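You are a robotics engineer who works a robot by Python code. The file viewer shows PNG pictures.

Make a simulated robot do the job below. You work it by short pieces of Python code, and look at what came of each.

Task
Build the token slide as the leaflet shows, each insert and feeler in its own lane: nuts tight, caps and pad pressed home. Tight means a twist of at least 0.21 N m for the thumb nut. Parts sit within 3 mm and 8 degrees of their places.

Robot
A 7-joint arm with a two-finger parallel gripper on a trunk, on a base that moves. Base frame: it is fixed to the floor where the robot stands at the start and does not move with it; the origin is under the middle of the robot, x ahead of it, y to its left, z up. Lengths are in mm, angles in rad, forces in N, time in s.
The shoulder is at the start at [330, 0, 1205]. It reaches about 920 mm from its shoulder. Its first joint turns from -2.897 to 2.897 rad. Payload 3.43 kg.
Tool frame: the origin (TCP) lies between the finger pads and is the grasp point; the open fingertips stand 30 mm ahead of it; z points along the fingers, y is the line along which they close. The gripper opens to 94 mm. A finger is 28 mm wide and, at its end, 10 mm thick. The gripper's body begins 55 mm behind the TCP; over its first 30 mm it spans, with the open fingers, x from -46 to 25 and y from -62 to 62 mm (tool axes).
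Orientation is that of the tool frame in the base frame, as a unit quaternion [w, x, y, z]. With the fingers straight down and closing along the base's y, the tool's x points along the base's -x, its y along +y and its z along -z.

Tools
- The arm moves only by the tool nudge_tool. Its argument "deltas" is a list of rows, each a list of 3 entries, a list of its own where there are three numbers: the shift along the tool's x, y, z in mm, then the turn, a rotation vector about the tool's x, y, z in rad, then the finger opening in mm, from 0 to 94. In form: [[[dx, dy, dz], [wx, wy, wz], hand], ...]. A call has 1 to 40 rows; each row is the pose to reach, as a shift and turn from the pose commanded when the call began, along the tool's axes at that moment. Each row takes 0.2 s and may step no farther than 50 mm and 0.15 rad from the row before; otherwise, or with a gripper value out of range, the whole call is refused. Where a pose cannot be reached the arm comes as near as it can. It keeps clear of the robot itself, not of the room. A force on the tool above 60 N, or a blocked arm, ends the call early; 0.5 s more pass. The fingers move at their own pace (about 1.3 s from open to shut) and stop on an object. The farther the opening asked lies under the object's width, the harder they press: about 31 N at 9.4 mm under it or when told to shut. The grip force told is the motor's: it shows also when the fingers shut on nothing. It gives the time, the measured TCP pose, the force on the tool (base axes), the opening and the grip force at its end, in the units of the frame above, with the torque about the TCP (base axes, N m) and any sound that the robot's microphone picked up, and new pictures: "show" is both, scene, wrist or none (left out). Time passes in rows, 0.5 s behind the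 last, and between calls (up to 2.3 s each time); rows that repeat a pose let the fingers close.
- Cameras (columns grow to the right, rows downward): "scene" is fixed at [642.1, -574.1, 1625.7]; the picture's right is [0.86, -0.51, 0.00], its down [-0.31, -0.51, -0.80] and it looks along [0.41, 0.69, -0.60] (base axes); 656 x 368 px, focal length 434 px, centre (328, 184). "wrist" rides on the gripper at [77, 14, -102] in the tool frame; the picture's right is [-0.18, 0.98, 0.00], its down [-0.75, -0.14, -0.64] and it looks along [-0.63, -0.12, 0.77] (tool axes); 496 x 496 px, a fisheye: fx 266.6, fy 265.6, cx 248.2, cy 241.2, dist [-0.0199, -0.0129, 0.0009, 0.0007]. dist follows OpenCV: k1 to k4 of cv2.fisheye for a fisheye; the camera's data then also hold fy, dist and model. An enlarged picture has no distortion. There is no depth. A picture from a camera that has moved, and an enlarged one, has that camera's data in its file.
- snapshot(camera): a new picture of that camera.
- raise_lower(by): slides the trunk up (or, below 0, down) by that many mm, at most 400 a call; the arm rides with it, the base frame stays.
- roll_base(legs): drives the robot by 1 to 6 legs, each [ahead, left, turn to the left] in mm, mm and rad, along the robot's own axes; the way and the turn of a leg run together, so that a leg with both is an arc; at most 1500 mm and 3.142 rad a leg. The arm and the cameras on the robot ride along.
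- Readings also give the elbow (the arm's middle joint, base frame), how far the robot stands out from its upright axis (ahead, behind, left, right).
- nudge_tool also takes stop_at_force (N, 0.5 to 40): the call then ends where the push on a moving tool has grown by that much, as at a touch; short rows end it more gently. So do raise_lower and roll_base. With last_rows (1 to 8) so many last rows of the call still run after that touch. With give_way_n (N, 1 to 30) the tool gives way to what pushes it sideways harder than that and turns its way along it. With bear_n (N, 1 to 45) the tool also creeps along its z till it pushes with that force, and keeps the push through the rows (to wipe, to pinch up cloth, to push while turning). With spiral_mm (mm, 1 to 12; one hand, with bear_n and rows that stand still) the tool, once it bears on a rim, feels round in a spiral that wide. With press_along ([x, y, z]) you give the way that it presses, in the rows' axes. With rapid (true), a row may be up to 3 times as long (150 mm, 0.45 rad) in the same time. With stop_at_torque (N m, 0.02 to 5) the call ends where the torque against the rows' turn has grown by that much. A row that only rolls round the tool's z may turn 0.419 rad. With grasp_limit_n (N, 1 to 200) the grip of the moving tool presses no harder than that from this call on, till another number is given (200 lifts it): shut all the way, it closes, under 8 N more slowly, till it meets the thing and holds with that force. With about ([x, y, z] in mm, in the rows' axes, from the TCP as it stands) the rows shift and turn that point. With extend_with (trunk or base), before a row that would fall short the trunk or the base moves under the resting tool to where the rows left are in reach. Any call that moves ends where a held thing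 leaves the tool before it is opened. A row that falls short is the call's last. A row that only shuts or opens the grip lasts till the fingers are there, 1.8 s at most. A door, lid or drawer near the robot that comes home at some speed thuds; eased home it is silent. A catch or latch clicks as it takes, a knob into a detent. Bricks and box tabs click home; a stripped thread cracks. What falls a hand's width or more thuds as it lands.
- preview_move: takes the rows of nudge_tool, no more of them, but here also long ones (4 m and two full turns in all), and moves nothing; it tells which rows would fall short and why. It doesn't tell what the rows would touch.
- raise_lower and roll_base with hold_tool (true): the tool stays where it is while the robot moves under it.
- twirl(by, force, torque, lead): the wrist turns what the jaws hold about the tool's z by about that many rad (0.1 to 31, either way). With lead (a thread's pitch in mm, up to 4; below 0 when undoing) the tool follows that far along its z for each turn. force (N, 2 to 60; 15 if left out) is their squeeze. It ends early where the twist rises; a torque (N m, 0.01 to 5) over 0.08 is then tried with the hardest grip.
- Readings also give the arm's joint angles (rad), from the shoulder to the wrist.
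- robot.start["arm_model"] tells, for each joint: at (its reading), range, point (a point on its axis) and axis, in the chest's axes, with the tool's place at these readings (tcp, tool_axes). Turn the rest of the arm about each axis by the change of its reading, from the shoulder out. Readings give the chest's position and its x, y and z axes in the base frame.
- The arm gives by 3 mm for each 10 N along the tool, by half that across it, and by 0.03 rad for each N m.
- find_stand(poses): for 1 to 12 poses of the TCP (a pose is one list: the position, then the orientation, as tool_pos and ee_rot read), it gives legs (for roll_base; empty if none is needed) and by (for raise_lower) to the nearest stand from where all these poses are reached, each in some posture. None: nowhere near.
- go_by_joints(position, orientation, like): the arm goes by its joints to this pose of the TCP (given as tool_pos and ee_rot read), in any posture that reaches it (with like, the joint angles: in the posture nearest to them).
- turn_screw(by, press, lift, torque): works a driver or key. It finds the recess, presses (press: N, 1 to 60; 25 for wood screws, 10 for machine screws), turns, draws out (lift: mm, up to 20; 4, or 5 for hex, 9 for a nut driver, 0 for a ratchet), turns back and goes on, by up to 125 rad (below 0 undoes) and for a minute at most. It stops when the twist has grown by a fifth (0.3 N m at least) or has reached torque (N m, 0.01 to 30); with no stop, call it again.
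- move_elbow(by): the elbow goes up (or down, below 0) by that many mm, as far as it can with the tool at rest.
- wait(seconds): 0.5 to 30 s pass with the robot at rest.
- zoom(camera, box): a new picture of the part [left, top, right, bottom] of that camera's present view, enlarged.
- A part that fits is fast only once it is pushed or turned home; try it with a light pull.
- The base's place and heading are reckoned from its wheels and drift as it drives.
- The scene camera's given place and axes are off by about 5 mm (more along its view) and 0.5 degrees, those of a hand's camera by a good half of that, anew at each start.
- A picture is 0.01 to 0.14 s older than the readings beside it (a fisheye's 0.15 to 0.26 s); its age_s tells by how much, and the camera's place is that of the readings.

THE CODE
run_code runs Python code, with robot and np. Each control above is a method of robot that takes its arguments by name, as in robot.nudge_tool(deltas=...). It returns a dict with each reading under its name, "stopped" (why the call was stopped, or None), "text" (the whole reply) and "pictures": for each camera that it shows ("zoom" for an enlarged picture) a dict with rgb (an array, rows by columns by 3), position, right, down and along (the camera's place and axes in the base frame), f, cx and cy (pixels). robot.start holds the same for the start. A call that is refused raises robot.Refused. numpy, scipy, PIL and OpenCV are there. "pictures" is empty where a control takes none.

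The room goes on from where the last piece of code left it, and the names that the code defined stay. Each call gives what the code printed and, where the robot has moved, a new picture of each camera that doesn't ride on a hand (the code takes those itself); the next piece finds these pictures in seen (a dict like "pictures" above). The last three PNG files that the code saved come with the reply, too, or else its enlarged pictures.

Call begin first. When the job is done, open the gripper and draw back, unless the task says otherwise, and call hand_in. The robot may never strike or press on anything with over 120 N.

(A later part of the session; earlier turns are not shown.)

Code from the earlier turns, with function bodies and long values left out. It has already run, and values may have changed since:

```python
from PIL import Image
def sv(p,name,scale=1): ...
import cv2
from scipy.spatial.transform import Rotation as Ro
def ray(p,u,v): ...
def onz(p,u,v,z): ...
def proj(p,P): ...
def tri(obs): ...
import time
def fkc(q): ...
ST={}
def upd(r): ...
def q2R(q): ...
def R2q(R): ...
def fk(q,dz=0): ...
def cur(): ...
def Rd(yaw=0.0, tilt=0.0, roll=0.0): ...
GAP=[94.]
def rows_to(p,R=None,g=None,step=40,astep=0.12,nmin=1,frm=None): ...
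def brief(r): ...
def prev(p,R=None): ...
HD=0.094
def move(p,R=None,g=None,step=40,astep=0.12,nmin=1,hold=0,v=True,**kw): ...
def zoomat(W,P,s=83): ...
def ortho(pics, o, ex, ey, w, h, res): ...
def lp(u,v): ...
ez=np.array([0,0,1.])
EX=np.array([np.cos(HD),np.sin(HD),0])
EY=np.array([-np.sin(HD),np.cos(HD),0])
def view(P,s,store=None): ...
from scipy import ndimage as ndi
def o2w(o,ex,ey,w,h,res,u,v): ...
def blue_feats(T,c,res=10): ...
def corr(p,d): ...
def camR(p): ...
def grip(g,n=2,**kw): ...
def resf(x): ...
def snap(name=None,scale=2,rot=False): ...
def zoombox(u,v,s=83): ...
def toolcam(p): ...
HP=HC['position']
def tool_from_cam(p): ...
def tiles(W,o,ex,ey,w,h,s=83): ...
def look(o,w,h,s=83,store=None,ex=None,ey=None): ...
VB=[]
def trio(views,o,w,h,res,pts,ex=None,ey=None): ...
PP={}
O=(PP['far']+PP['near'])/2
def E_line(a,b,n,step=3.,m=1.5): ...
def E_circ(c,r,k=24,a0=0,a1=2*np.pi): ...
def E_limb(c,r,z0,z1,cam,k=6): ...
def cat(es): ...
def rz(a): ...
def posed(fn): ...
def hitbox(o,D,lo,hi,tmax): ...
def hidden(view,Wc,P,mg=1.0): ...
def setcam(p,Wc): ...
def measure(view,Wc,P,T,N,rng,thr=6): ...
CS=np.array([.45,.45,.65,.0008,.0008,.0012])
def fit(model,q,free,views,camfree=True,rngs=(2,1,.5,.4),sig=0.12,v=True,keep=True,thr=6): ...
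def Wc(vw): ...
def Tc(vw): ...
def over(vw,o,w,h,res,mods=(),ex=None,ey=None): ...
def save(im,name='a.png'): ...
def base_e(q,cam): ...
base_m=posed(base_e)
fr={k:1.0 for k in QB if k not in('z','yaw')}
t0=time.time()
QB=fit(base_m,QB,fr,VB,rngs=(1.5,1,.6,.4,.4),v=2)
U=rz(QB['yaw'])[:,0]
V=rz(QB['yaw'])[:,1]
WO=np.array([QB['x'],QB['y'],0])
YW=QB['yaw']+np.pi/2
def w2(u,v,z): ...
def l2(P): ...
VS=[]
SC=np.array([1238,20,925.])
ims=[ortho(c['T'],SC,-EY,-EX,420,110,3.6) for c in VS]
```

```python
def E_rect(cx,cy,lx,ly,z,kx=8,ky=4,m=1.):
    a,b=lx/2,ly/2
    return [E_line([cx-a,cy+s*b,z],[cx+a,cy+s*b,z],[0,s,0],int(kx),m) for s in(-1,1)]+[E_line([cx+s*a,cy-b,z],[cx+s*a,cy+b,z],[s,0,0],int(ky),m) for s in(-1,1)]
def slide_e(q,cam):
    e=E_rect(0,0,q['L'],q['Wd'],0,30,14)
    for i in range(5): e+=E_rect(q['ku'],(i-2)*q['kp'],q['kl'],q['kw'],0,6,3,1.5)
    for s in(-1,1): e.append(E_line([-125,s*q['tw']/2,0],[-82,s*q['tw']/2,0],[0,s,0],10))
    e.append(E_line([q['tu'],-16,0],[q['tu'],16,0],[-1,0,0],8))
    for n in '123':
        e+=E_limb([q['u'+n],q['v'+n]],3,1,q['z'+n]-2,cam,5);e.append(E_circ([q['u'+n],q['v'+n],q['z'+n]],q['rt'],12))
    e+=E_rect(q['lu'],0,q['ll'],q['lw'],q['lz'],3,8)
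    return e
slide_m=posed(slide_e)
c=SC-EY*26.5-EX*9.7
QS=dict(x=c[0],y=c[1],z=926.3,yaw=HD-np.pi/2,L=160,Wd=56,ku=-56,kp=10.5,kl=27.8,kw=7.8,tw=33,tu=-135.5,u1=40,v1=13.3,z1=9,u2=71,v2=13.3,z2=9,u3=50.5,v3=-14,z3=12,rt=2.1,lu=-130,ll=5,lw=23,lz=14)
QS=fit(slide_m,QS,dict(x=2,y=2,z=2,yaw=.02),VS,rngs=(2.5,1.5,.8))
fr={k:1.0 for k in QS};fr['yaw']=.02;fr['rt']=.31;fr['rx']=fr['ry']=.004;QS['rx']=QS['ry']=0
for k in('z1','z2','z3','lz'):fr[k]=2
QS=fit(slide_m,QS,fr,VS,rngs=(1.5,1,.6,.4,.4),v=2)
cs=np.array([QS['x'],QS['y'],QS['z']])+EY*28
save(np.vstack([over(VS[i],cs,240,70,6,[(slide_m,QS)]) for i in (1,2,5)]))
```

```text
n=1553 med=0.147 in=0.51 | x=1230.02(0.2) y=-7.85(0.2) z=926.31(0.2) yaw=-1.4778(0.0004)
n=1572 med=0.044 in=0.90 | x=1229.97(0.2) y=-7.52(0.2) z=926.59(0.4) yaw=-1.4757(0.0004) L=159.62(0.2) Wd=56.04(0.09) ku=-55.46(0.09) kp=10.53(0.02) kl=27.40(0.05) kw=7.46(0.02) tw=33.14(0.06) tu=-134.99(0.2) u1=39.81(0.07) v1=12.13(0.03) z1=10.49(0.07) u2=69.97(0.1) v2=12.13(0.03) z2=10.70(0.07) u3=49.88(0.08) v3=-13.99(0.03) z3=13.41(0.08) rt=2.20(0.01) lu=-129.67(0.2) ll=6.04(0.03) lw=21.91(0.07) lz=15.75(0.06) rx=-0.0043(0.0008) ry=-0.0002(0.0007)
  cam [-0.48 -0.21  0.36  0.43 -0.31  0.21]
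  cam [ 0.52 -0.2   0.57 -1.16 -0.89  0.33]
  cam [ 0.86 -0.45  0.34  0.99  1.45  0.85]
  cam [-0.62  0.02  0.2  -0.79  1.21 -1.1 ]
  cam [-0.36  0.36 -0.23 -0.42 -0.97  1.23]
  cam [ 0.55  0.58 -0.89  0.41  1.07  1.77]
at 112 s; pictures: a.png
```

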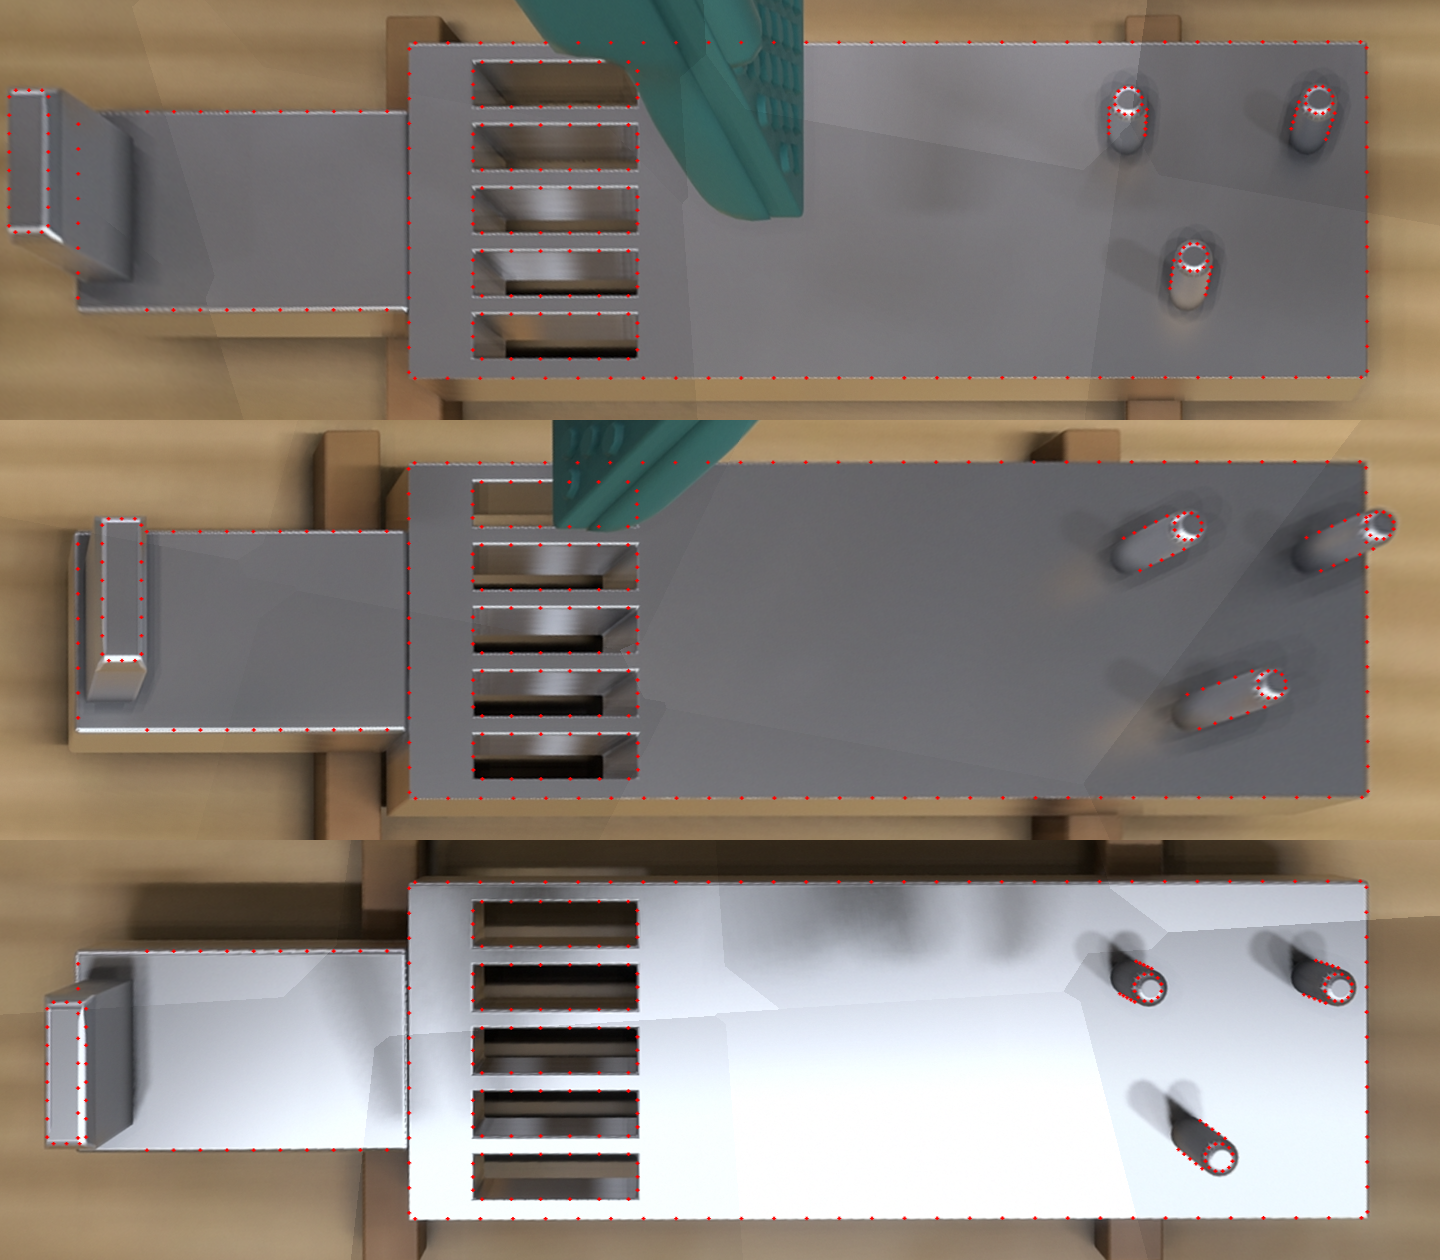

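```python
def side(vw,o,ex,w,h,res,mods=()): return over(vw,o,w,h,res,mods,ex=ex,ey=-ez)
def grid(im,res,step=5,col=(255,255,0)):
    im=im.copy();h,w=im.shape[:2]
    for k in range(-60,61):
        x=int(w/2+k*step*res);y=int(h/2+k*step*res);L=14 if k==0 else 6
        if 0<=x<w: im[:L,x]=col;im[-L:,x]=col
        if 0<=y<h: im[y,:L]=col;im[y,-L:]=col
    return im
def pw(q,P): return np.array([q['x'],q['y'],q['z']])+np.array(P,float)@(rz(q['yaw'])@Ro.from_rotvec([q.get('rx',0),q.get('ry',0),0]).as_matrix()).T
mk=np.array([pw(QS,[u,-28,z]) for u in(-20,0,20) for z in(0,-8,-10,-12)])
i1=side(VS[1],pw(QS,[0,-28,-6]),U,60,24,10,[mk])
mk=np.array([pw(QS,[u,28,z]) for u in(-20,0,20) for z in(0,-8,-10,-12)])
i2=side(VS[5],pw(QS,[0,28,-6]),-U,60,24,10,[mk])
mk=np.array([w2(u,v,918) for u in(-80,-70,-60) for v in(28,29,30)]+[w2(u,v,918) for u in(-89,-88,-87) for v in(22,26)]+[w2(-92,v,918) for v in(16,17,18)])
i3=over(VB[0],w2(-75,24,918),50,30,12,[mk])
mk=np.array([w2(u,v,918) for u in(50,60) for v in(28,29,30)]+[w2(u,v,918) for u in(72,73,74) for v in(12,22)])
i4=over(VB[0],w2(65,24,918),50,30,12,[mk])
save(np.vstack([np.hstack([i1,i2]),np.hstack([i3,i4])]))
```

```text
at 112 s; pictures: a.png
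```

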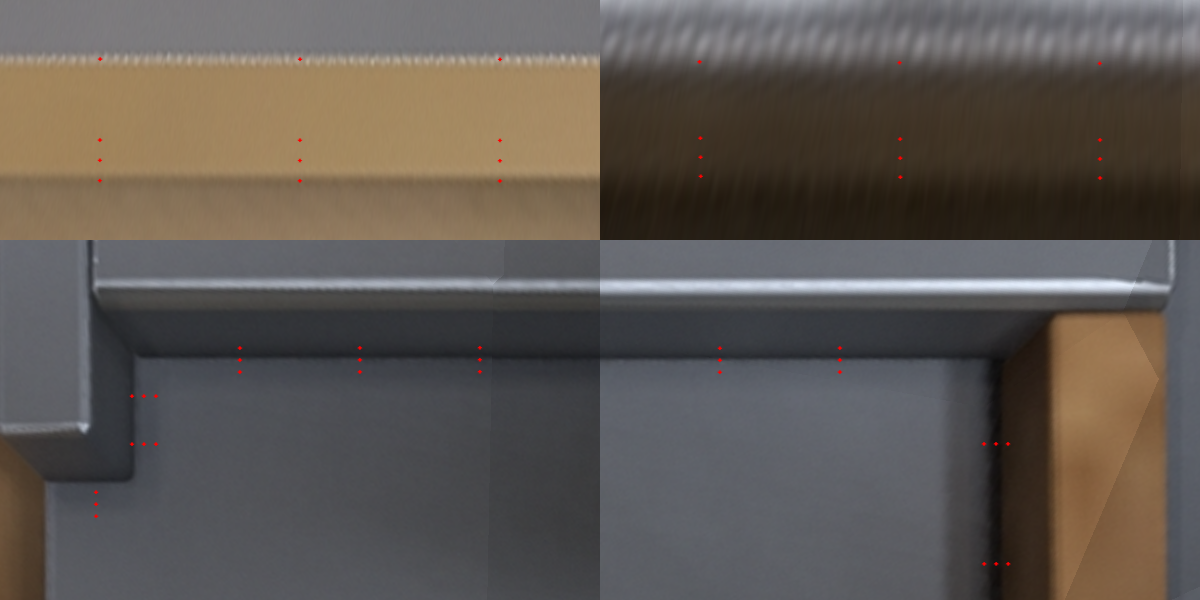

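```python
def pose_now():
    return tool_from_cam(snap())
def rel(dp=(0,0,0),dw=(0,0,0),g=None,step=40,astep=.12,nmin=1,hold=2,v=True,R0=None,**kw):
    # shift and turn given in base axes
    if g is not None: GAP[0]=float(g)
    R0=pose_now()[1] if R0 is None else R0
    d=R0.T@np.array(dp,float);w=R0.T@np.array(dw,float)
    n=int(max(nmin,np.ceil(np.linalg.norm(d)/step),np.ceil(np.linalg.norm(w)/astep)))
    rows=[[(d*i/n).tolist(),(w*i/n).tolist(),GAP[0]] for i in range(1,n+1)];rows+=[rows[-1]]*hold
    r=upd(robot.nudge_tool(deltas=rows,**kw))
    if v or r['stopped']: print(brief(r))
    snd=[l for l in r['text'].split('\n') if 'sound' in l.lower() or 'heard' in l.lower()]
    if snd: print(snd)
    return r
def goto(p,R,frm=None,**kw):
    p0,R0=pose_now() if frm is None else frm
    return rel(np.array(p,float)-p0,Ro.from_matrix(R@R0.T).as_rotvec(),R0=R0,**kw)
def err(vw,p,R):
    p0,R0=tool_from_cam(Wc(vw));d=np.array(p)-p0;w=Ro.from_matrix(R@R0.T).as_rotvec()
    print('to go u,v,z',np.array([d@U,d@V,d[2]]),'mrad',np.array([w@U,w@V,w[2]])*1000);return p0,R0
move([1200,10,1050],Rd(HD-1.0),v=False)
Rg=Rd(QS['yaw']+np.pi);pg=pw(QS,[-17,0,-5+30])
goto(pg+[0,0,70],Rg,g=72)
goto(pg+[0,0,14],Rg)
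vw=look(pw(QS,[0,0,0]),170,60,100);fit(slide_m,QS,{},[vw],v=2);fr_=err(vw,pg,Rg)
snap('a.png');
```

```text
t=120.7 p=[1229.6, 10.4, 1021.5] q=[0.001, 0.737, -0.676, 0.0] F=[0.46, -0.33, 0.12] T=[-0.02, 0.05, -0.02] gap=71.9 gf=0.1 stop=None j=[-0.466, 1.248, 1.527, 1.171, -1.246, -1.473, -2.358]
t=121.7 p=[1229.9, 11.7, 966.4] q=[0.002, 0.739, -0.674, 0.0] F=[-0.24, 0.15, -0.44] T=[-0.01, 0.01, 0.02] gap=71.9 gf=0.1 stop=None j=[-0.44, 1.166, 1.536, 1.075, -1.187, -1.398, -2.313]
n=228 med=0.042 in=0.97 | 
  cam [ 0.45  1.89 -0.27 -1.37  1.62 -0.93]
to go u,v,z [  0.97   0.36 -14.77] mrad [1.03 0.63 0.42]
at 122 s; pictures: scene, a.png
```

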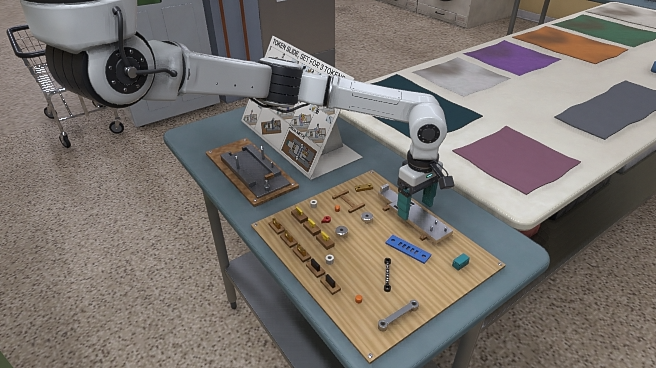

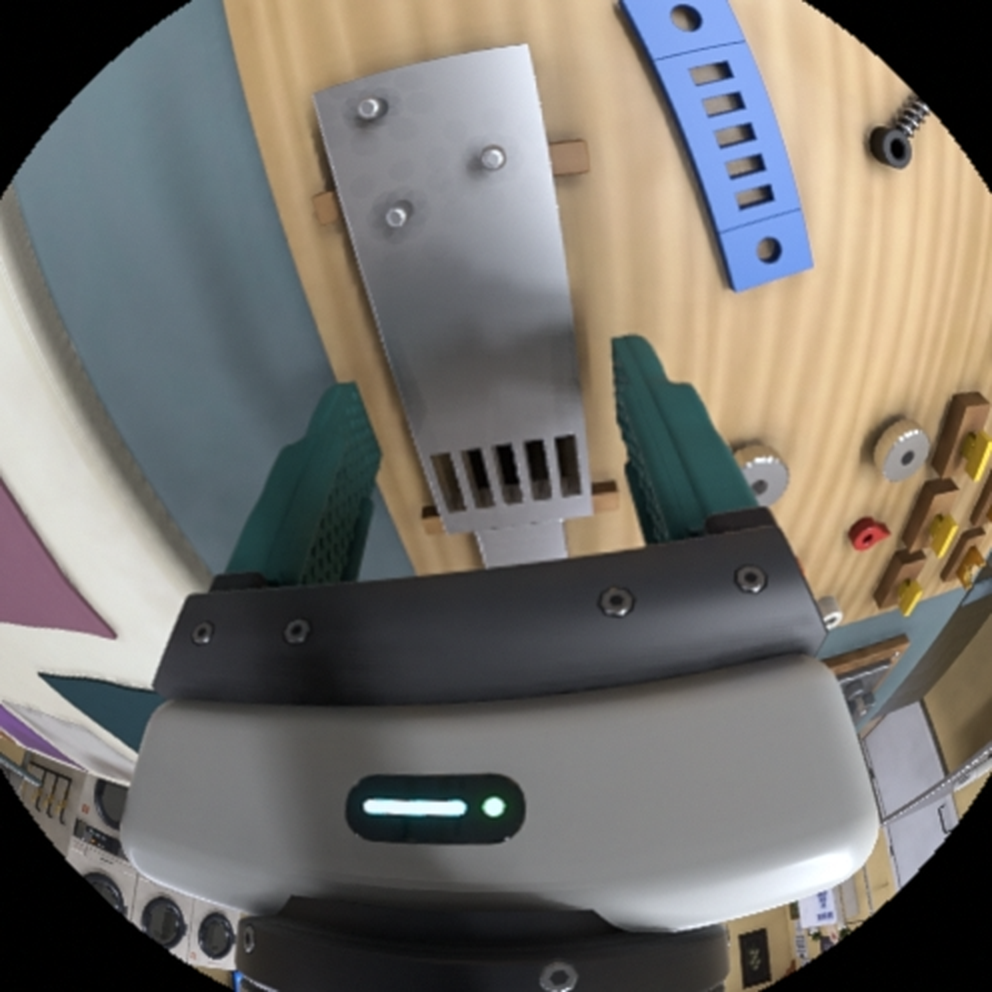

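```python
goto(pg,Rg,frm=fr_,g=64,hold=3)
vw=look(pw(QS,[0,0,0]),170,60,100);fit(slide_m,QS,{},[vw],v=2);fr_=err(vw,pg,Rg)
r=grip(40,3);print(r['text'])
vw=look(pw(QS,[0,0,0]),170,60,100);fit(slide_m,QS,{},[vw],v=2);fr_=err(vw,pg,Rg)
r=rel([0,0,15],nmin=3,hold=3);print(r['text'])
```

```text
t=122.6 p=[1231.1, 10.8, 950.2] q=[-0.003, 0.739, -0.673, -0.001] F=[0.31, 0.08, -0.11] T=[-0.02, 0.01, 0.02] gap=63.9 gf=0.0 stop=None j=[-0.422, 1.147, 1.538, 1.038, -1.169, -1.377, -2.3]
n=186 med=0.040 in=0.97 | 
  cam [ 0.01 -0.58 -0.86  0.42 -0.32  0.31]
to go u,v,z [ 0.29 -0.9   0.95] mrad [-0.83 -5.66  0.85]
time_s: 123.8
tool_pos: [1231.0, 11.2, 950.4]
ee_rot: [-0.002, 0.739, -0.674, -0.002]
contact_force: [0.8, 0.0, -0.4]
mean force: [-0.3, 0.11, 0.17]
ft_torque: [-0.01, 0.08, -0.01]
finger_gap: 55.2
grasp_force: 30.3
joint angles: [-0.422, 1.147, 1.538, 1.037, -1.171, -1.379, -2.299]
elbow: [971.1, 224.9, 1243.6]
joints allow a turn about the tool's z of: [5.236, -0.698]
trunk travel left (down, up): [-590.0, 20.0]
robot x, y, heading: [320.7, 111.8, 0.013]
stands out: [1000.0, 429.0, 333.0, 329.0]
chest position: [669.8, 115.4, 1391.3]
chest axes: [[0.9998, 0.0109, -0.0153], [-0.0109, 0.9999, 0.0], [0.0153, 0.0002, 0.9999]]
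n=182 med=0.041 in=0.96 | 
  cam [ 0.94 -0.64 -1.14  0.26 -0.61  2.02]
to go u,v,z [0.57 0.1  0.56] mrad [ 2.27 -6.44  2.76]
t=125.1 p=[1230.4, 9.8, 966.2] q=[-0.003, 0.74, -0.673, -0.002] F=[0.01, 0.29, -2.83] T=[0.0, 0.01, 0.0] gap=55.2 gf=30.5 stop=None j=[-0.433, 1.182, 1.557, 1.072, -1.203, -1.391, -2.323]
time_s: 125.1
tool_pos: [1230.4, 9.8, 966.2]
ee_rot: [-0.003, 0.74, -0.673, -0.002]
contact_force: [0.6, -0.2, -3.1]
mean force: [0.01, 0.29, -2.83]
ft_torque: [0.0, 0.01, 0.0]
finger_gap: 55.2
grasp_force: 30.5
joint angles: [-0.433, 1.182, 1.557, 1.072, -1.203, -1.391, -2.323]
elbow: [974.4, 228.3, 1250.7]
joints allow a turn about the tool's z of: [5.236, -0.698]
trunk travel left (down, up): [-590.0, 20.0]
robot x, y, heading: [320.7, 111.8, 0.013]
stands out: [1000.0, 428.0, 333.0, 329.0]
chest position: [669.8, 114.5, 1389.4]
chest axes: [[0.9998, 0.0109, -0.0154], [-0.0109, 0.9999, 0.0], [0.0154, 0.0002, 0.9999]]
at 125 s; pictures: scene, 433_zoom.png, 434_zoom.png, 435_zoom.png
```

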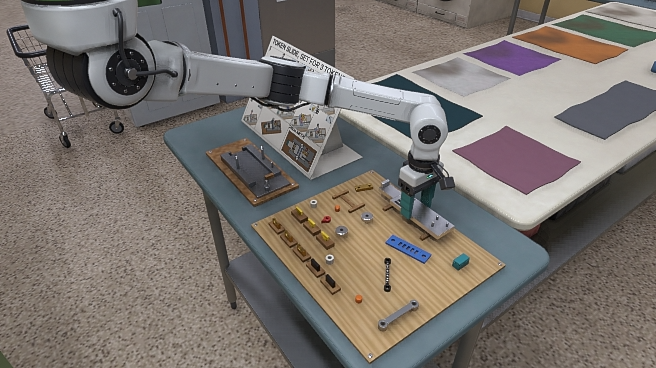

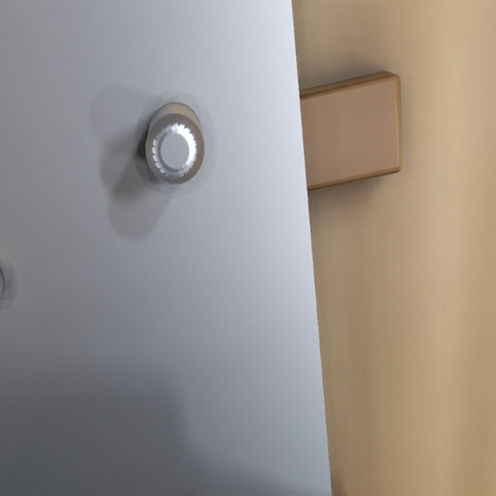

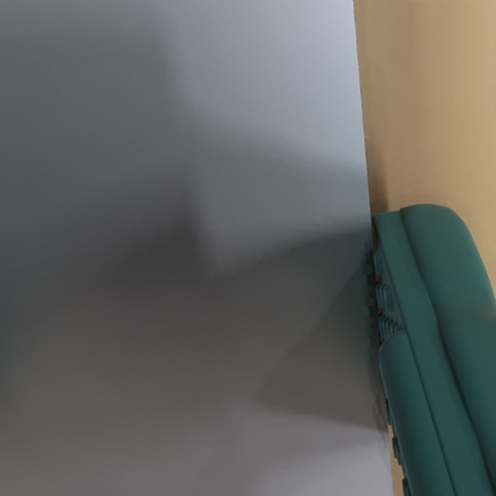

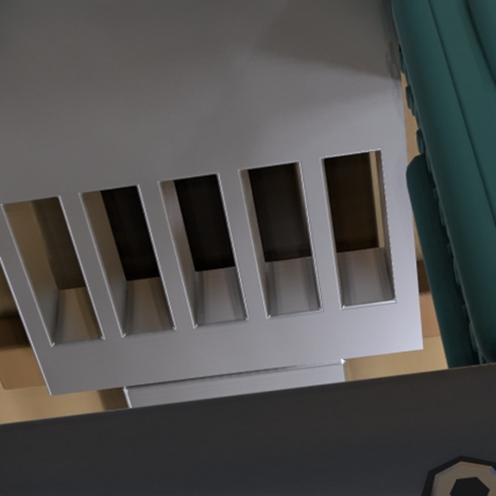

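```python
def qR(q): return rz(q['yaw'])@Ro.from_rotvec([q.get('rx',0),q.get('ry',0),0]).as_matrix()
def qp(q): return np.array([q['x'],q['y'],q['z']])
def setq(q,p,R):
    q=dict(q);zz=R[:,2];ax=np.cross(ez,zz);an=np.arctan2(np.linalg.norm(ax),zz[2]);w=ax/max(np.linalg.norm(ax),1e-12)*an
    Y=Ro.from_rotvec(-w).as_matrix()@R;yaw=np.arctan2(Y[1,0],Y[0,0]);wl=rz(-yaw)@w
    q.update(x=p[0],y=p[1],z=p[2],yaw=yaw,rx=wl[0],ry=wl[1]);return q
def inhand(vw,q):
    p,R=tool_from_cam(Wc(vw));return R.T@(qp(q)-p),R.T@qR(q)
def heldq(vw,q,H):
    p,R=tool_from_cam(Wc(vw));return setq(q,p+R@H[0],R@H[1])
def tool_for(H,p,R):
    Rt=R@H[1].T;return np.array(p)-Rt@H[0],Rt
def tiny(): Image.new('RGB',(8,8)).save('t.png')
H=inhand(vw,QS);print(H[0])
rel([0,0,90],nmin=4,v=False)
pt,Rt=tool_for(H,w2(-7.85,0,930),rz(QB['yaw']))
goto([1080,250,1060],Rt,step=30,v=False)
goto(pt+[0,0,90],Rt,step=30,hold=3)
vw=look(w2(10,0,960),260,130,100);vw['boxes']=[([-125,-30,22],[100,30,39])]
fit(base_m,QB,{},[vw],v=2);vw['boxes']=[]
q=fit(slide_m,heldq(vw,QS,H),dict(x=1,y=1,z=1,yaw=.01,rx=.01,ry=.01),[vw],camfree=False);H2=inhand(vw,q);print(H2[0],l2(qp(q)),q['yaw']-QB['yaw'])
save(over(vw,w2(10,0,930),300,170,4,[(base_m,QB),(slide_m,q)]))
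```

```text
[17.74 -0.1  24.32]
t=131.4 p=[962.7, 438.9, 1043.5] q=[-0.002, 0.742, -0.671, -0.002] F=[-0.52, 0.67, -3.09] T=[-0.01, 0.01, 0.0] gap=55.2 gf=30.9 stop=None j=[-1.742, 1.339, 1.73, 1.751, -1.306, -1.445, -1.703]
n=128 med=0.050 in=0.89 | 
  cam [-0.47 -0.71  0.62  0.43 -0.76  0.87]
n=182 med=0.049 in=0.95 | x=964.96(0.01) y=419.60(0.02) z=1019.41(0.05) yaw=-1.4678(0.0003) rx=-0.0034(0.002) ry=-0.0025(0.0009)
[17.73 -0.13 24.31] [  -7.01   -0.08 1019.41] 0.007518105976983769
at 131 s; pictures: scene, a.png
```

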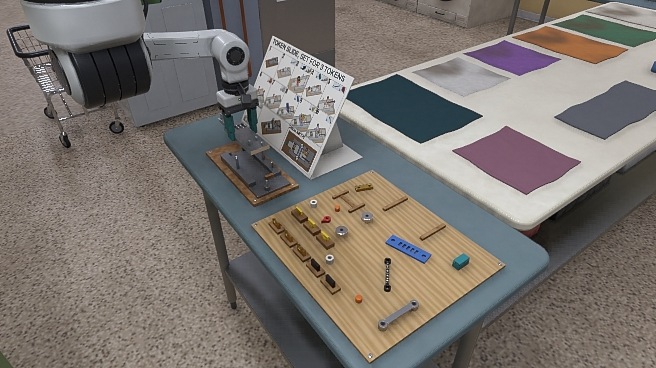

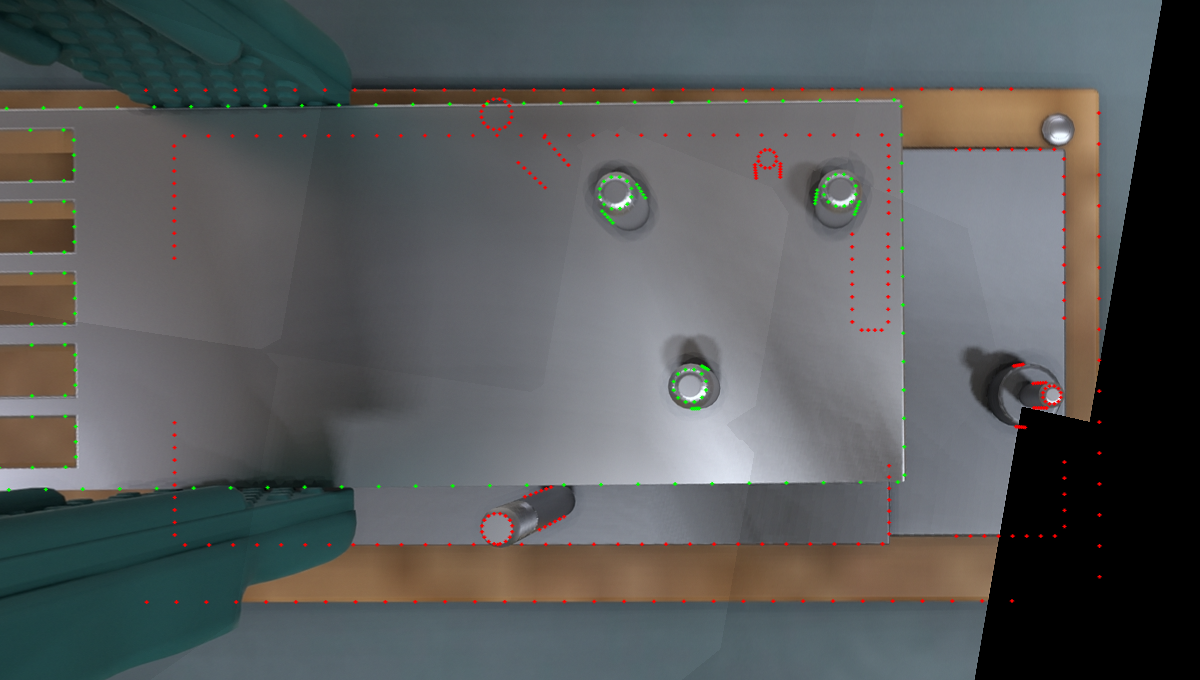

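```python
H=H2
def servo(H,p,R,lookf,regf,tol=.35,atol=.004,n=4,v=True):
    # brings the held part's frame to p,R ; regf registers the camera
    for i in range(n+1):
        vw=lookf();regf(vw);p0,R0=tool_from_cam(Wc(vw));pp=p0+R0@H[0];Rp=R0@H[1]
        d=np.array(p)-pp;w=Ro.from_matrix(R@Rp.T).as_rotvec()
        if v:print('  off u,v,z',np.array([d@U,d@V,d[2]]),'mrad',np.array([w@U,w@V,w[2]])*1000)
        if (np.hypot(d[0],d[1])<tol and abs(d[2])<1.2 and abs(w[2])<atol and np.hypot(w[0],w[1])<.01) or i==n: return vw,pp,Rp
        if abs(w[2])<atol*.6:w[2]=0
        if np.hypot(w[0],w[1])<.005:w[:2]=0
        if abs(d[2])<.7:d[2]=0
        dp=d+(pp-p0)-Ro.from_rotvec(w).apply(pp-p0)
        rel(dp,w,R0=R0,hold=2,v=False)
def lk():
    vw=look(w2(25,0,930),230,140,110);vw['boxes']=[([-125,-29,23],[99,29,38])];return vw
def regb(vw): fit(base_m,QB,{},[vw],v=0,rngs=(2,1,.5))
pt,Rt=tool_for(H,w2(-7.85,0,947),rz(QB['yaw']))
goto(pt,Rt,frm=tool_from_cam(Wc(vw)),step=20)
vw,pp,Rp=servo(H,w2(-7.85,0,946),rz(QB['yaw']),lk,regb)
save(over(vw,w2(10,0,930),260,150,4,[(base_m,QB),(slide_m,heldq(vw,QS,H))]))
```

```text
t=132.7 p=[963.6, 436.6, 971.5] q=[-0.006, 0.739, -0.674, 0.0] F=[0.26, 0.57, -3.69] T=[-0.01, 0.01, 0.0] gap=55.2 gf=31.0 stop=None j=[-1.735, 1.241, 1.817, 1.665, -1.204, -1.347, -1.66]
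  off u,v,z [-1.7   1.51 -0.96] mrad [-3.16  2.99  1.33]
  off u,v,z [ 0.86 -0.7  -0.09] mrad [-4.35  2.4   0.68]
  off u,v,z [ 0.92 -0.55 -0.18] mrad [-4.33  2.1   0.39]
  off u,v,z [-0.17  0.12 -0.28] mrad [-4.45  2.48  0.47]
at 135 s; pictures: scene, a.png
```

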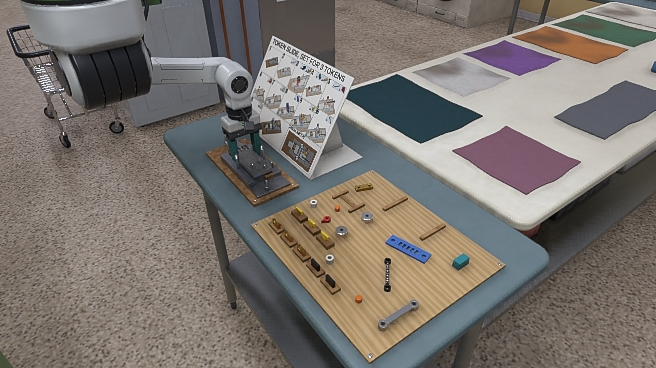

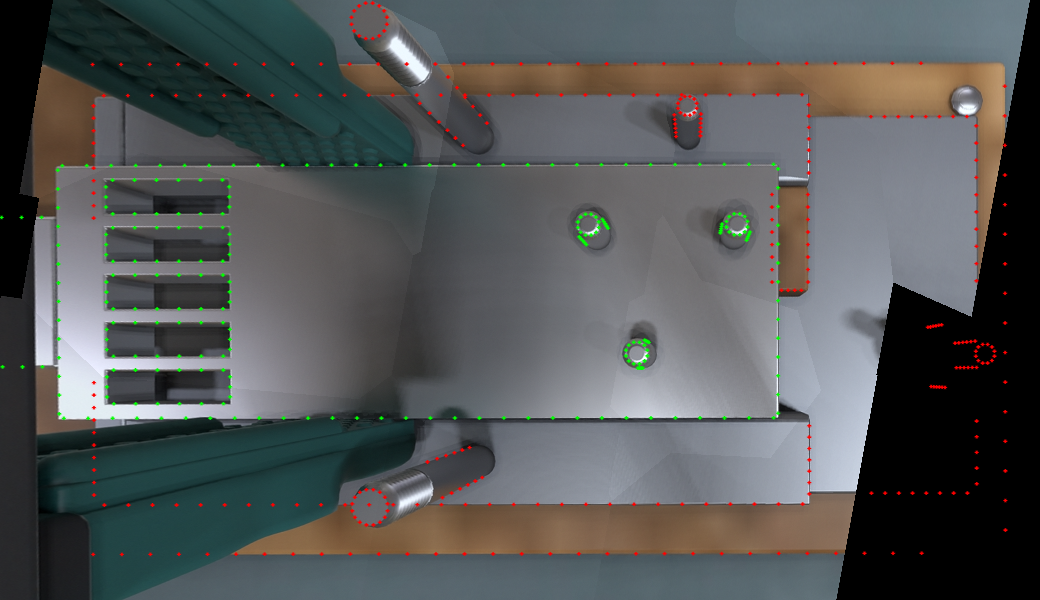

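```python
def where(H,lookf,regf):
    vw=lookf();regf(vw);p0,R0=tool_from_cam(Wc(vw));pp=p0+R0@H[0];print('  part at',l2(pp));return vw
r=rel([0,0,-13],step=1.5,hold=0,stop_at_force=4)
vw=where(H,lk,regb)
q=fit(slide_m,heldq(vw,QS,H),dict(x=1,y=1,z=1,yaw=.01,rx=.01,ry=.01),[vw],camfree=False);print(l2(qp(q)),q['yaw']-QB['yaw']);tiny()
```

```text
t=137.0 p=[964.6, 439.5, 963.6] q=[-0.003, 0.74, -0.673, 0.001] F=[-0.2, -0.1, -3.9] T=[-0.02, 0.02, 0.04] gap=55.2 gf=31.0 stop=stopped in row 8: the force on the tool changed by as much as was asked; the commanded pose now lies on the row's line, as far along as the tool got j=[-1.73, 1.225, 1.822, 1.639, -1.196, -1.34, -1.648]
  part at [ -8.    -0.28 937.37]
n=68 med=0.040 in=0.90 | x=964.67(0.09) y=420.57(0.04) z=937.65(0.3) yaw=-1.4739(0.001) rx=0.0014(0.005) ry=-0.0049(0.004)
[ -8.    -0.28 937.65] 0.0014663644660461994
at 137 s; pictures: scene, t.png
```

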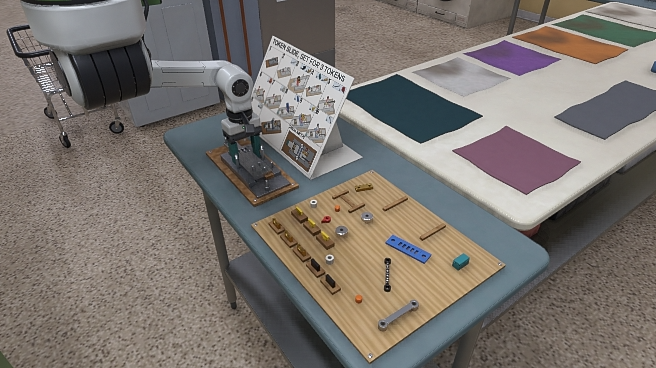

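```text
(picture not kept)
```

```python
rel([0,0,-1],hold=1)
r=grip(62,2);print(r['text'])
rel([0,0,75],nmin=4,hold=1,v=False)
goto(w2(-20,10,1035),Rd(YW),g=80,hold=3)
vw=look(w2(-5,0,930),280,130,90);fit(base_m,QB,{},[vw],v=2)
QS1=fit(slide_m,setq(QS,w2(-7.85,0,930),rz(QB['yaw'])),dict(x=1,y=1,z=1,yaw=.01,rx=.01,ry=.01),[vw],camfree=False);print(l2(qp(QS1)),QS1['yaw']-QB['yaw'])
save(over(vw,w2(-5,0,930),300,130,5,[(slide_m,QS1)]))
```

```text
t=137.5 p=[964.9, 439.2, 963.5] q=[-0.003, 0.737, -0.676, -0.002] F=[-1.3, -1.9, -0.8] T=[-0.09, 0.13, 0.03] gap=55.2 gf=31.2 stop=None j=[-1.726, 1.225, 1.822, 1.639, -1.194, -1.34, -1.644]
time_s: 138.4
tool_pos: [965.3, 439.4, 962.4]
ee_rot: [-0.002, 0.737, -0.676, -0.002]
contact_force: [0.0, 0.1, 3.0]
mean force: [-0.27, -0.64, 1.93]
ft_torque: [0.01, -0.02, -0.03]
finger_gap: 61.6
grasp_force: 0.1
joint angles: [-1.723, 1.225, 1.82, 1.632, -1.197, -1.342, -1.641]
elbow: [626.6, 460.1, 1259.0]
joints allow a turn about the tool's z of: [4.712, -2.094]
trunk travel left (down, up): [-588.0, 22.0]
robot x, y, heading: [320.7, 111.9, 0.013]
stands out: [700.0, 429.0, 448.0, 329.0]
chest position: [669.5, 115.0, 1388.8]
chest axes: [[0.9998, 0.0109, -0.0151], [-0.0109, 0.9999, -0.0001], [0.0151, 0.0003, 0.9999]]
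t=143.3 p=[974.1, 432.7, 1035.6] q=[0.002, -0.046, 0.999, -0.001] F=[-0.24, 0.34, 0.05] T=[-0.01, 0.01, 0.02] gap=79.8 gf=0.0 stop=None j=[-1.686, 1.424, 1.827, 1.717, -1.384, -1.323, -0.154]
n=278 med=0.052 in=0.82 | 
  cam [-0.21  0.25  0.47 -0.27 -1.17  1.83]
n=293 med=0.048 in=0.92 | x=964.60(0.02) y=420.70(0.02) z=930.20(0.04) yaw=-1.4767(0.0003) rx=-0.0037(0.001) ry=0.0009(0.0007)
[ -8.14  -0.33 930.2 ] -0.001364104796364174
at 143 s; pictures: scene, a.png
```

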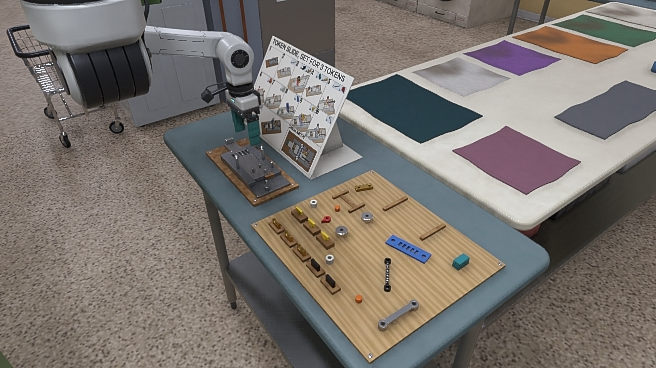

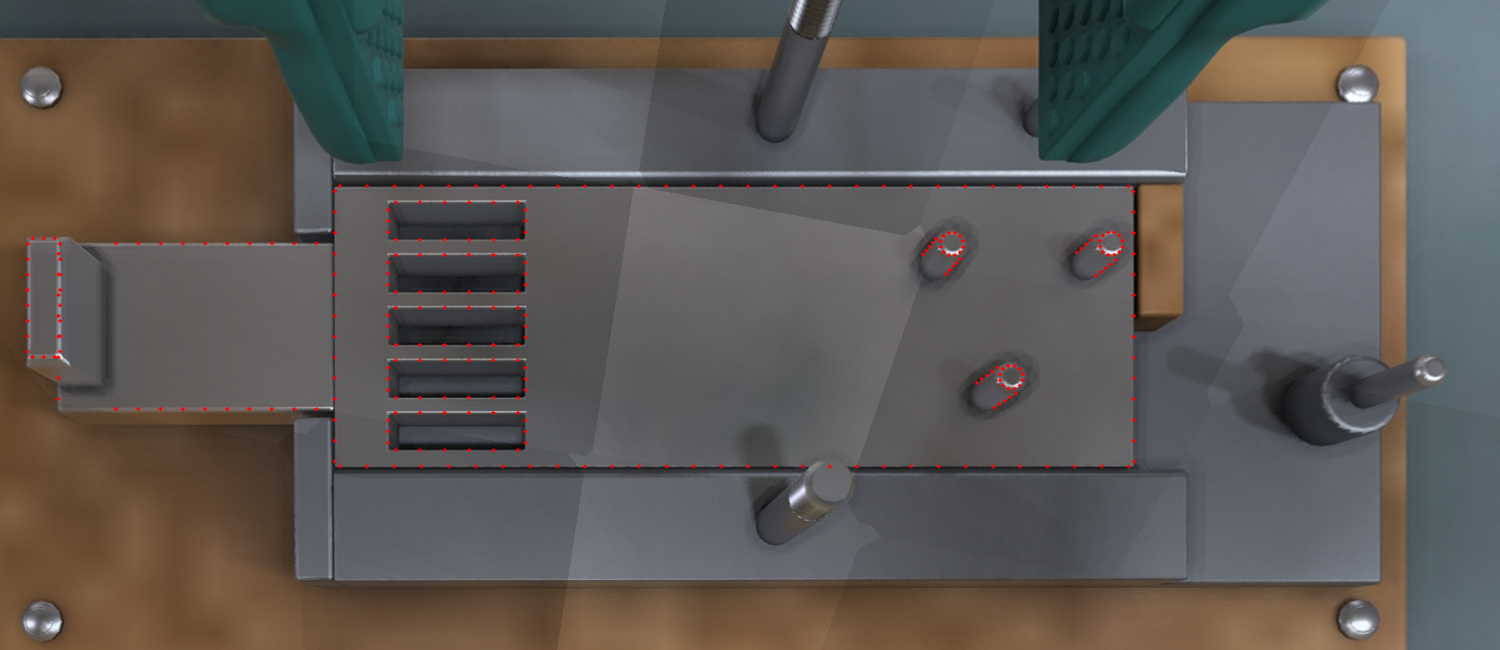

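```python
VI=[];IC=np.array([975,60,920.])
move([1000,250,1050],Rd(HD),g=94,v=False)
for p,yaw in [([985,120,1030],0),([1000,-10,1030],0),([1075,70,1040],0),([975,20,1030],1.3),([965,110,1030],-1.3),([990,60,1040],-2.9)]:
    move(p,Rd(HD+yaw),hold=3);print(ST['elbow'],len(look(IC,290,130,90,VI)['T']))
ims=[ortho(c['T'],IC,-EY,-EX,300,130,2.6) for c in VI]
save(np.vstack([np.hstack(ims[i:i+2]) for i in range(0,6,2)]))
```

```text
t=146.2 p=[985.4, 117.7, 1029.4] q=[0.001, -0.047, 0.999, 0.002] F=[0.21, -0.41, -0.11] T=[0.02, 0.01, 0.01] gap=93.7 gf=0.1 stop=None j=[-1.126, 1.269, 1.829, 2.142, -1.162, -1.518, -1.148]
[830.2, 419.0, 1273.6] 15
t=147.7 p=[999.1, -7.5, 1029.8] q=[-0.002, -0.047, 0.999, -0.003] F=[-0.12, -0.41, 0.25] T=[0.0, -0.01, 0.0] gap=93.7 gf=0.0 stop=None j=[-0.737, 1.183, 1.724, 2.032, -1.147, -1.602, -1.4]
[923.2, 320.7, 1247.7] 15
t=149.2 p=[1075.6, 71.5, 1038.0] q=[0.0, -0.047, 0.999, 0.0] F=[0.37, 0.31, 0.37] T=[0.07, 0.03, -0.03] gap=93.7 gf=0.0 stop=None j=[-0.873, 1.255, 1.689, 1.852, -1.223, -1.543, -1.084]
[901.1, 362.5, 1270.1] 10
t=152.0 p=[976.2, 17.4, 1033.1] q=[0.001, -0.644, 0.765, -0.001] F=[-0.35, -0.12, 0.0] T=[0.0, -0.01, 0.0] gap=93.7 gf=0.1 stop=None j=[-0.89, 0.97, 1.644, 2.145, -1.002, -1.822, -2.588]
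[868.1, 328.4, 1181.7] 14
t=157.1 p=[965.0, 109.5, 1029.5] q=[0.0, 0.569, 0.822, -0.002] F=[-0.07, 0.35, -0.4] T=[0.02, -0.02, 0.0] gap=93.7 gf=0.1 stop=None j=[-1.037, 1.464, 1.972, 2.196, -1.23, -1.309, -0.003]
[861.1, 414.6, 1339.0] 12
t=160.6 p=[989.3, 60.6, 1040.0] q=[-0.001, 0.986, 0.167, 0.002] F=[-0.05, 0.08, 0.21] T=[0.0, -0.04, 0.0] gap=93.7 gf=0.0 stop=None j=[-0.838, 1.522, 1.951, 2.119, -1.304, -1.274, 1.484]
[916.8, 372.0, 1360.4] 10
at 161 s; pictures: scene, a.png
```

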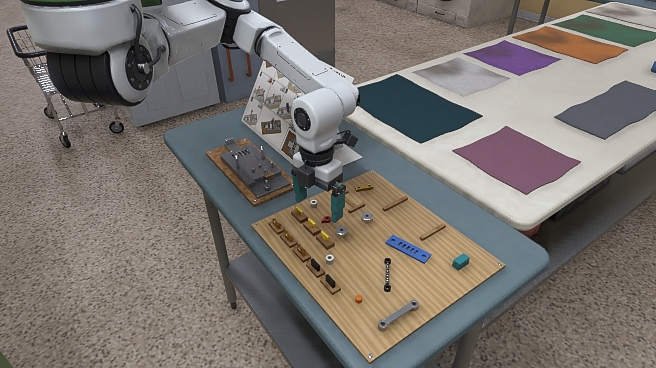

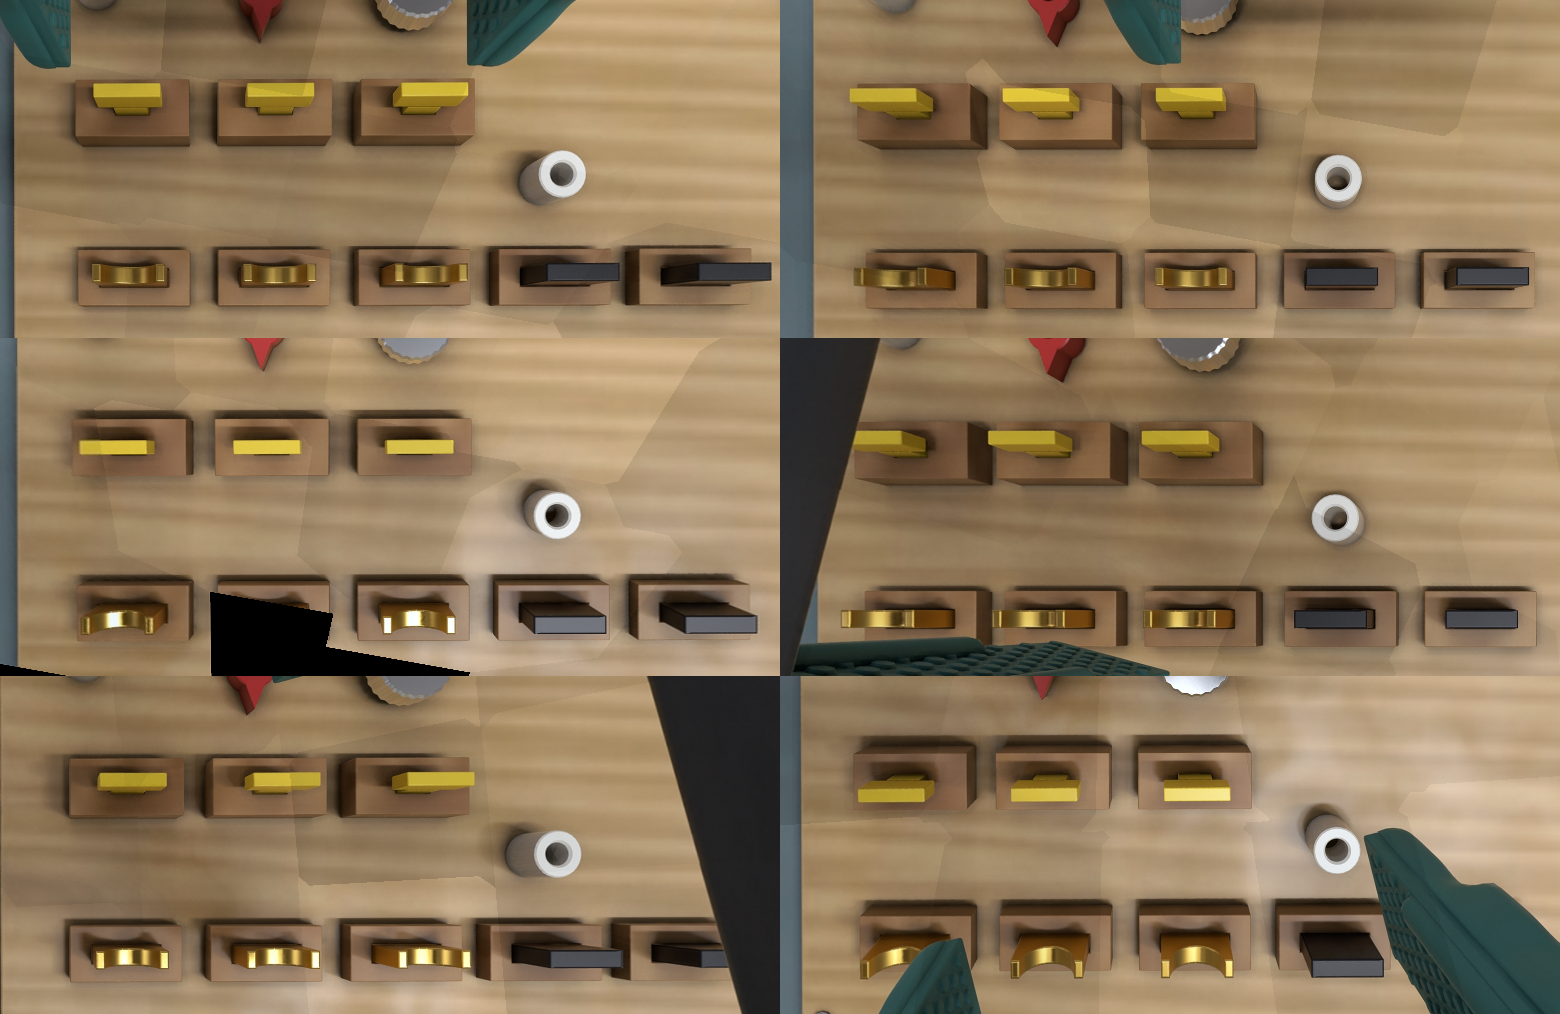

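```python
pp=dict(bA={0:(583,272),1:(562,276),2:(571,287),3:(551,281),4:(587,283),5:(567,292)},bB={0:(735,271),1:(713,275),2:(721,286),3:(702,281)},
br3={0:(432,272),1:(411,276),2:(420,287),3:(400,281),4:(435,283),5:(417,293)},f3={0:(435,90),1:(411,95),2:(420,108),3:(397,100),4:(440,103),5:(417,119)},
sp={0:(562,173),1:(558,178),2:(557,177),3:(555,180),4:(557,177),5:(557,174)},
h3={0:(414,276),1:(420,281),2:(414,275),3:(421,281),4:(407,277),5:(415,267)},hf3={0:(418,108),1:(418,112),2:(414,108),3:(415,112),4:(413,111),5:(415,104)})
for k,v in pp.items():
    PP[k],e=trio(VI,IC,300,130,2.6,v);print(k,PP[k],l2(PP[k]),e)
i1=grid(side(VI[5],PP['br3']+3*V-15*ez,U,130,40,10),10)
i2=grid(side(VI[0],PP['f3']-2.5*V-15*ez,U,130,40,10),10)
save(np.vstack([i1,i2]))
```

```text
bA [939.27  -9.05 931.1 ] [417.24 -66.51 931.1 ] [1.45, 0.43, 0.15, 1.3, 0.39, 1.41]
bB [944.48 -63.25 932.82] [471.7  -66.49 932.82] [1.11, 0.37, 0.85, 1.23]
br3 [934.06  45.77 931.09] [362.18 -66.47 931.09] [1.61, 0.39, 0.17, 1.26, 0.56, 1.13]
f3 [998.89  51.87 933.56] [362.28  -1.35 933.56] [1.59, 0.84, 0.5, 1.09, 0.43, 0.76]
sp [977.9   -4.51 920.4 ] [416.41 -27.62 920.4 ] [1.71, 0.65, 0.22, 1.53, 0.35, 1.12]
h3 [933.97  45.74 914.82] [362.2  -66.56 914.82] [1.68, 0.74, 0.35, 1.26, 0.35, 1.08]
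hf3 [998.85  52.09 918.5 ] [362.06  -1.37 918.5 ] [1.48, 0.81, 0.57, 1.3, 0.64, 1.29]
at 161 s; pictures: a.png
```

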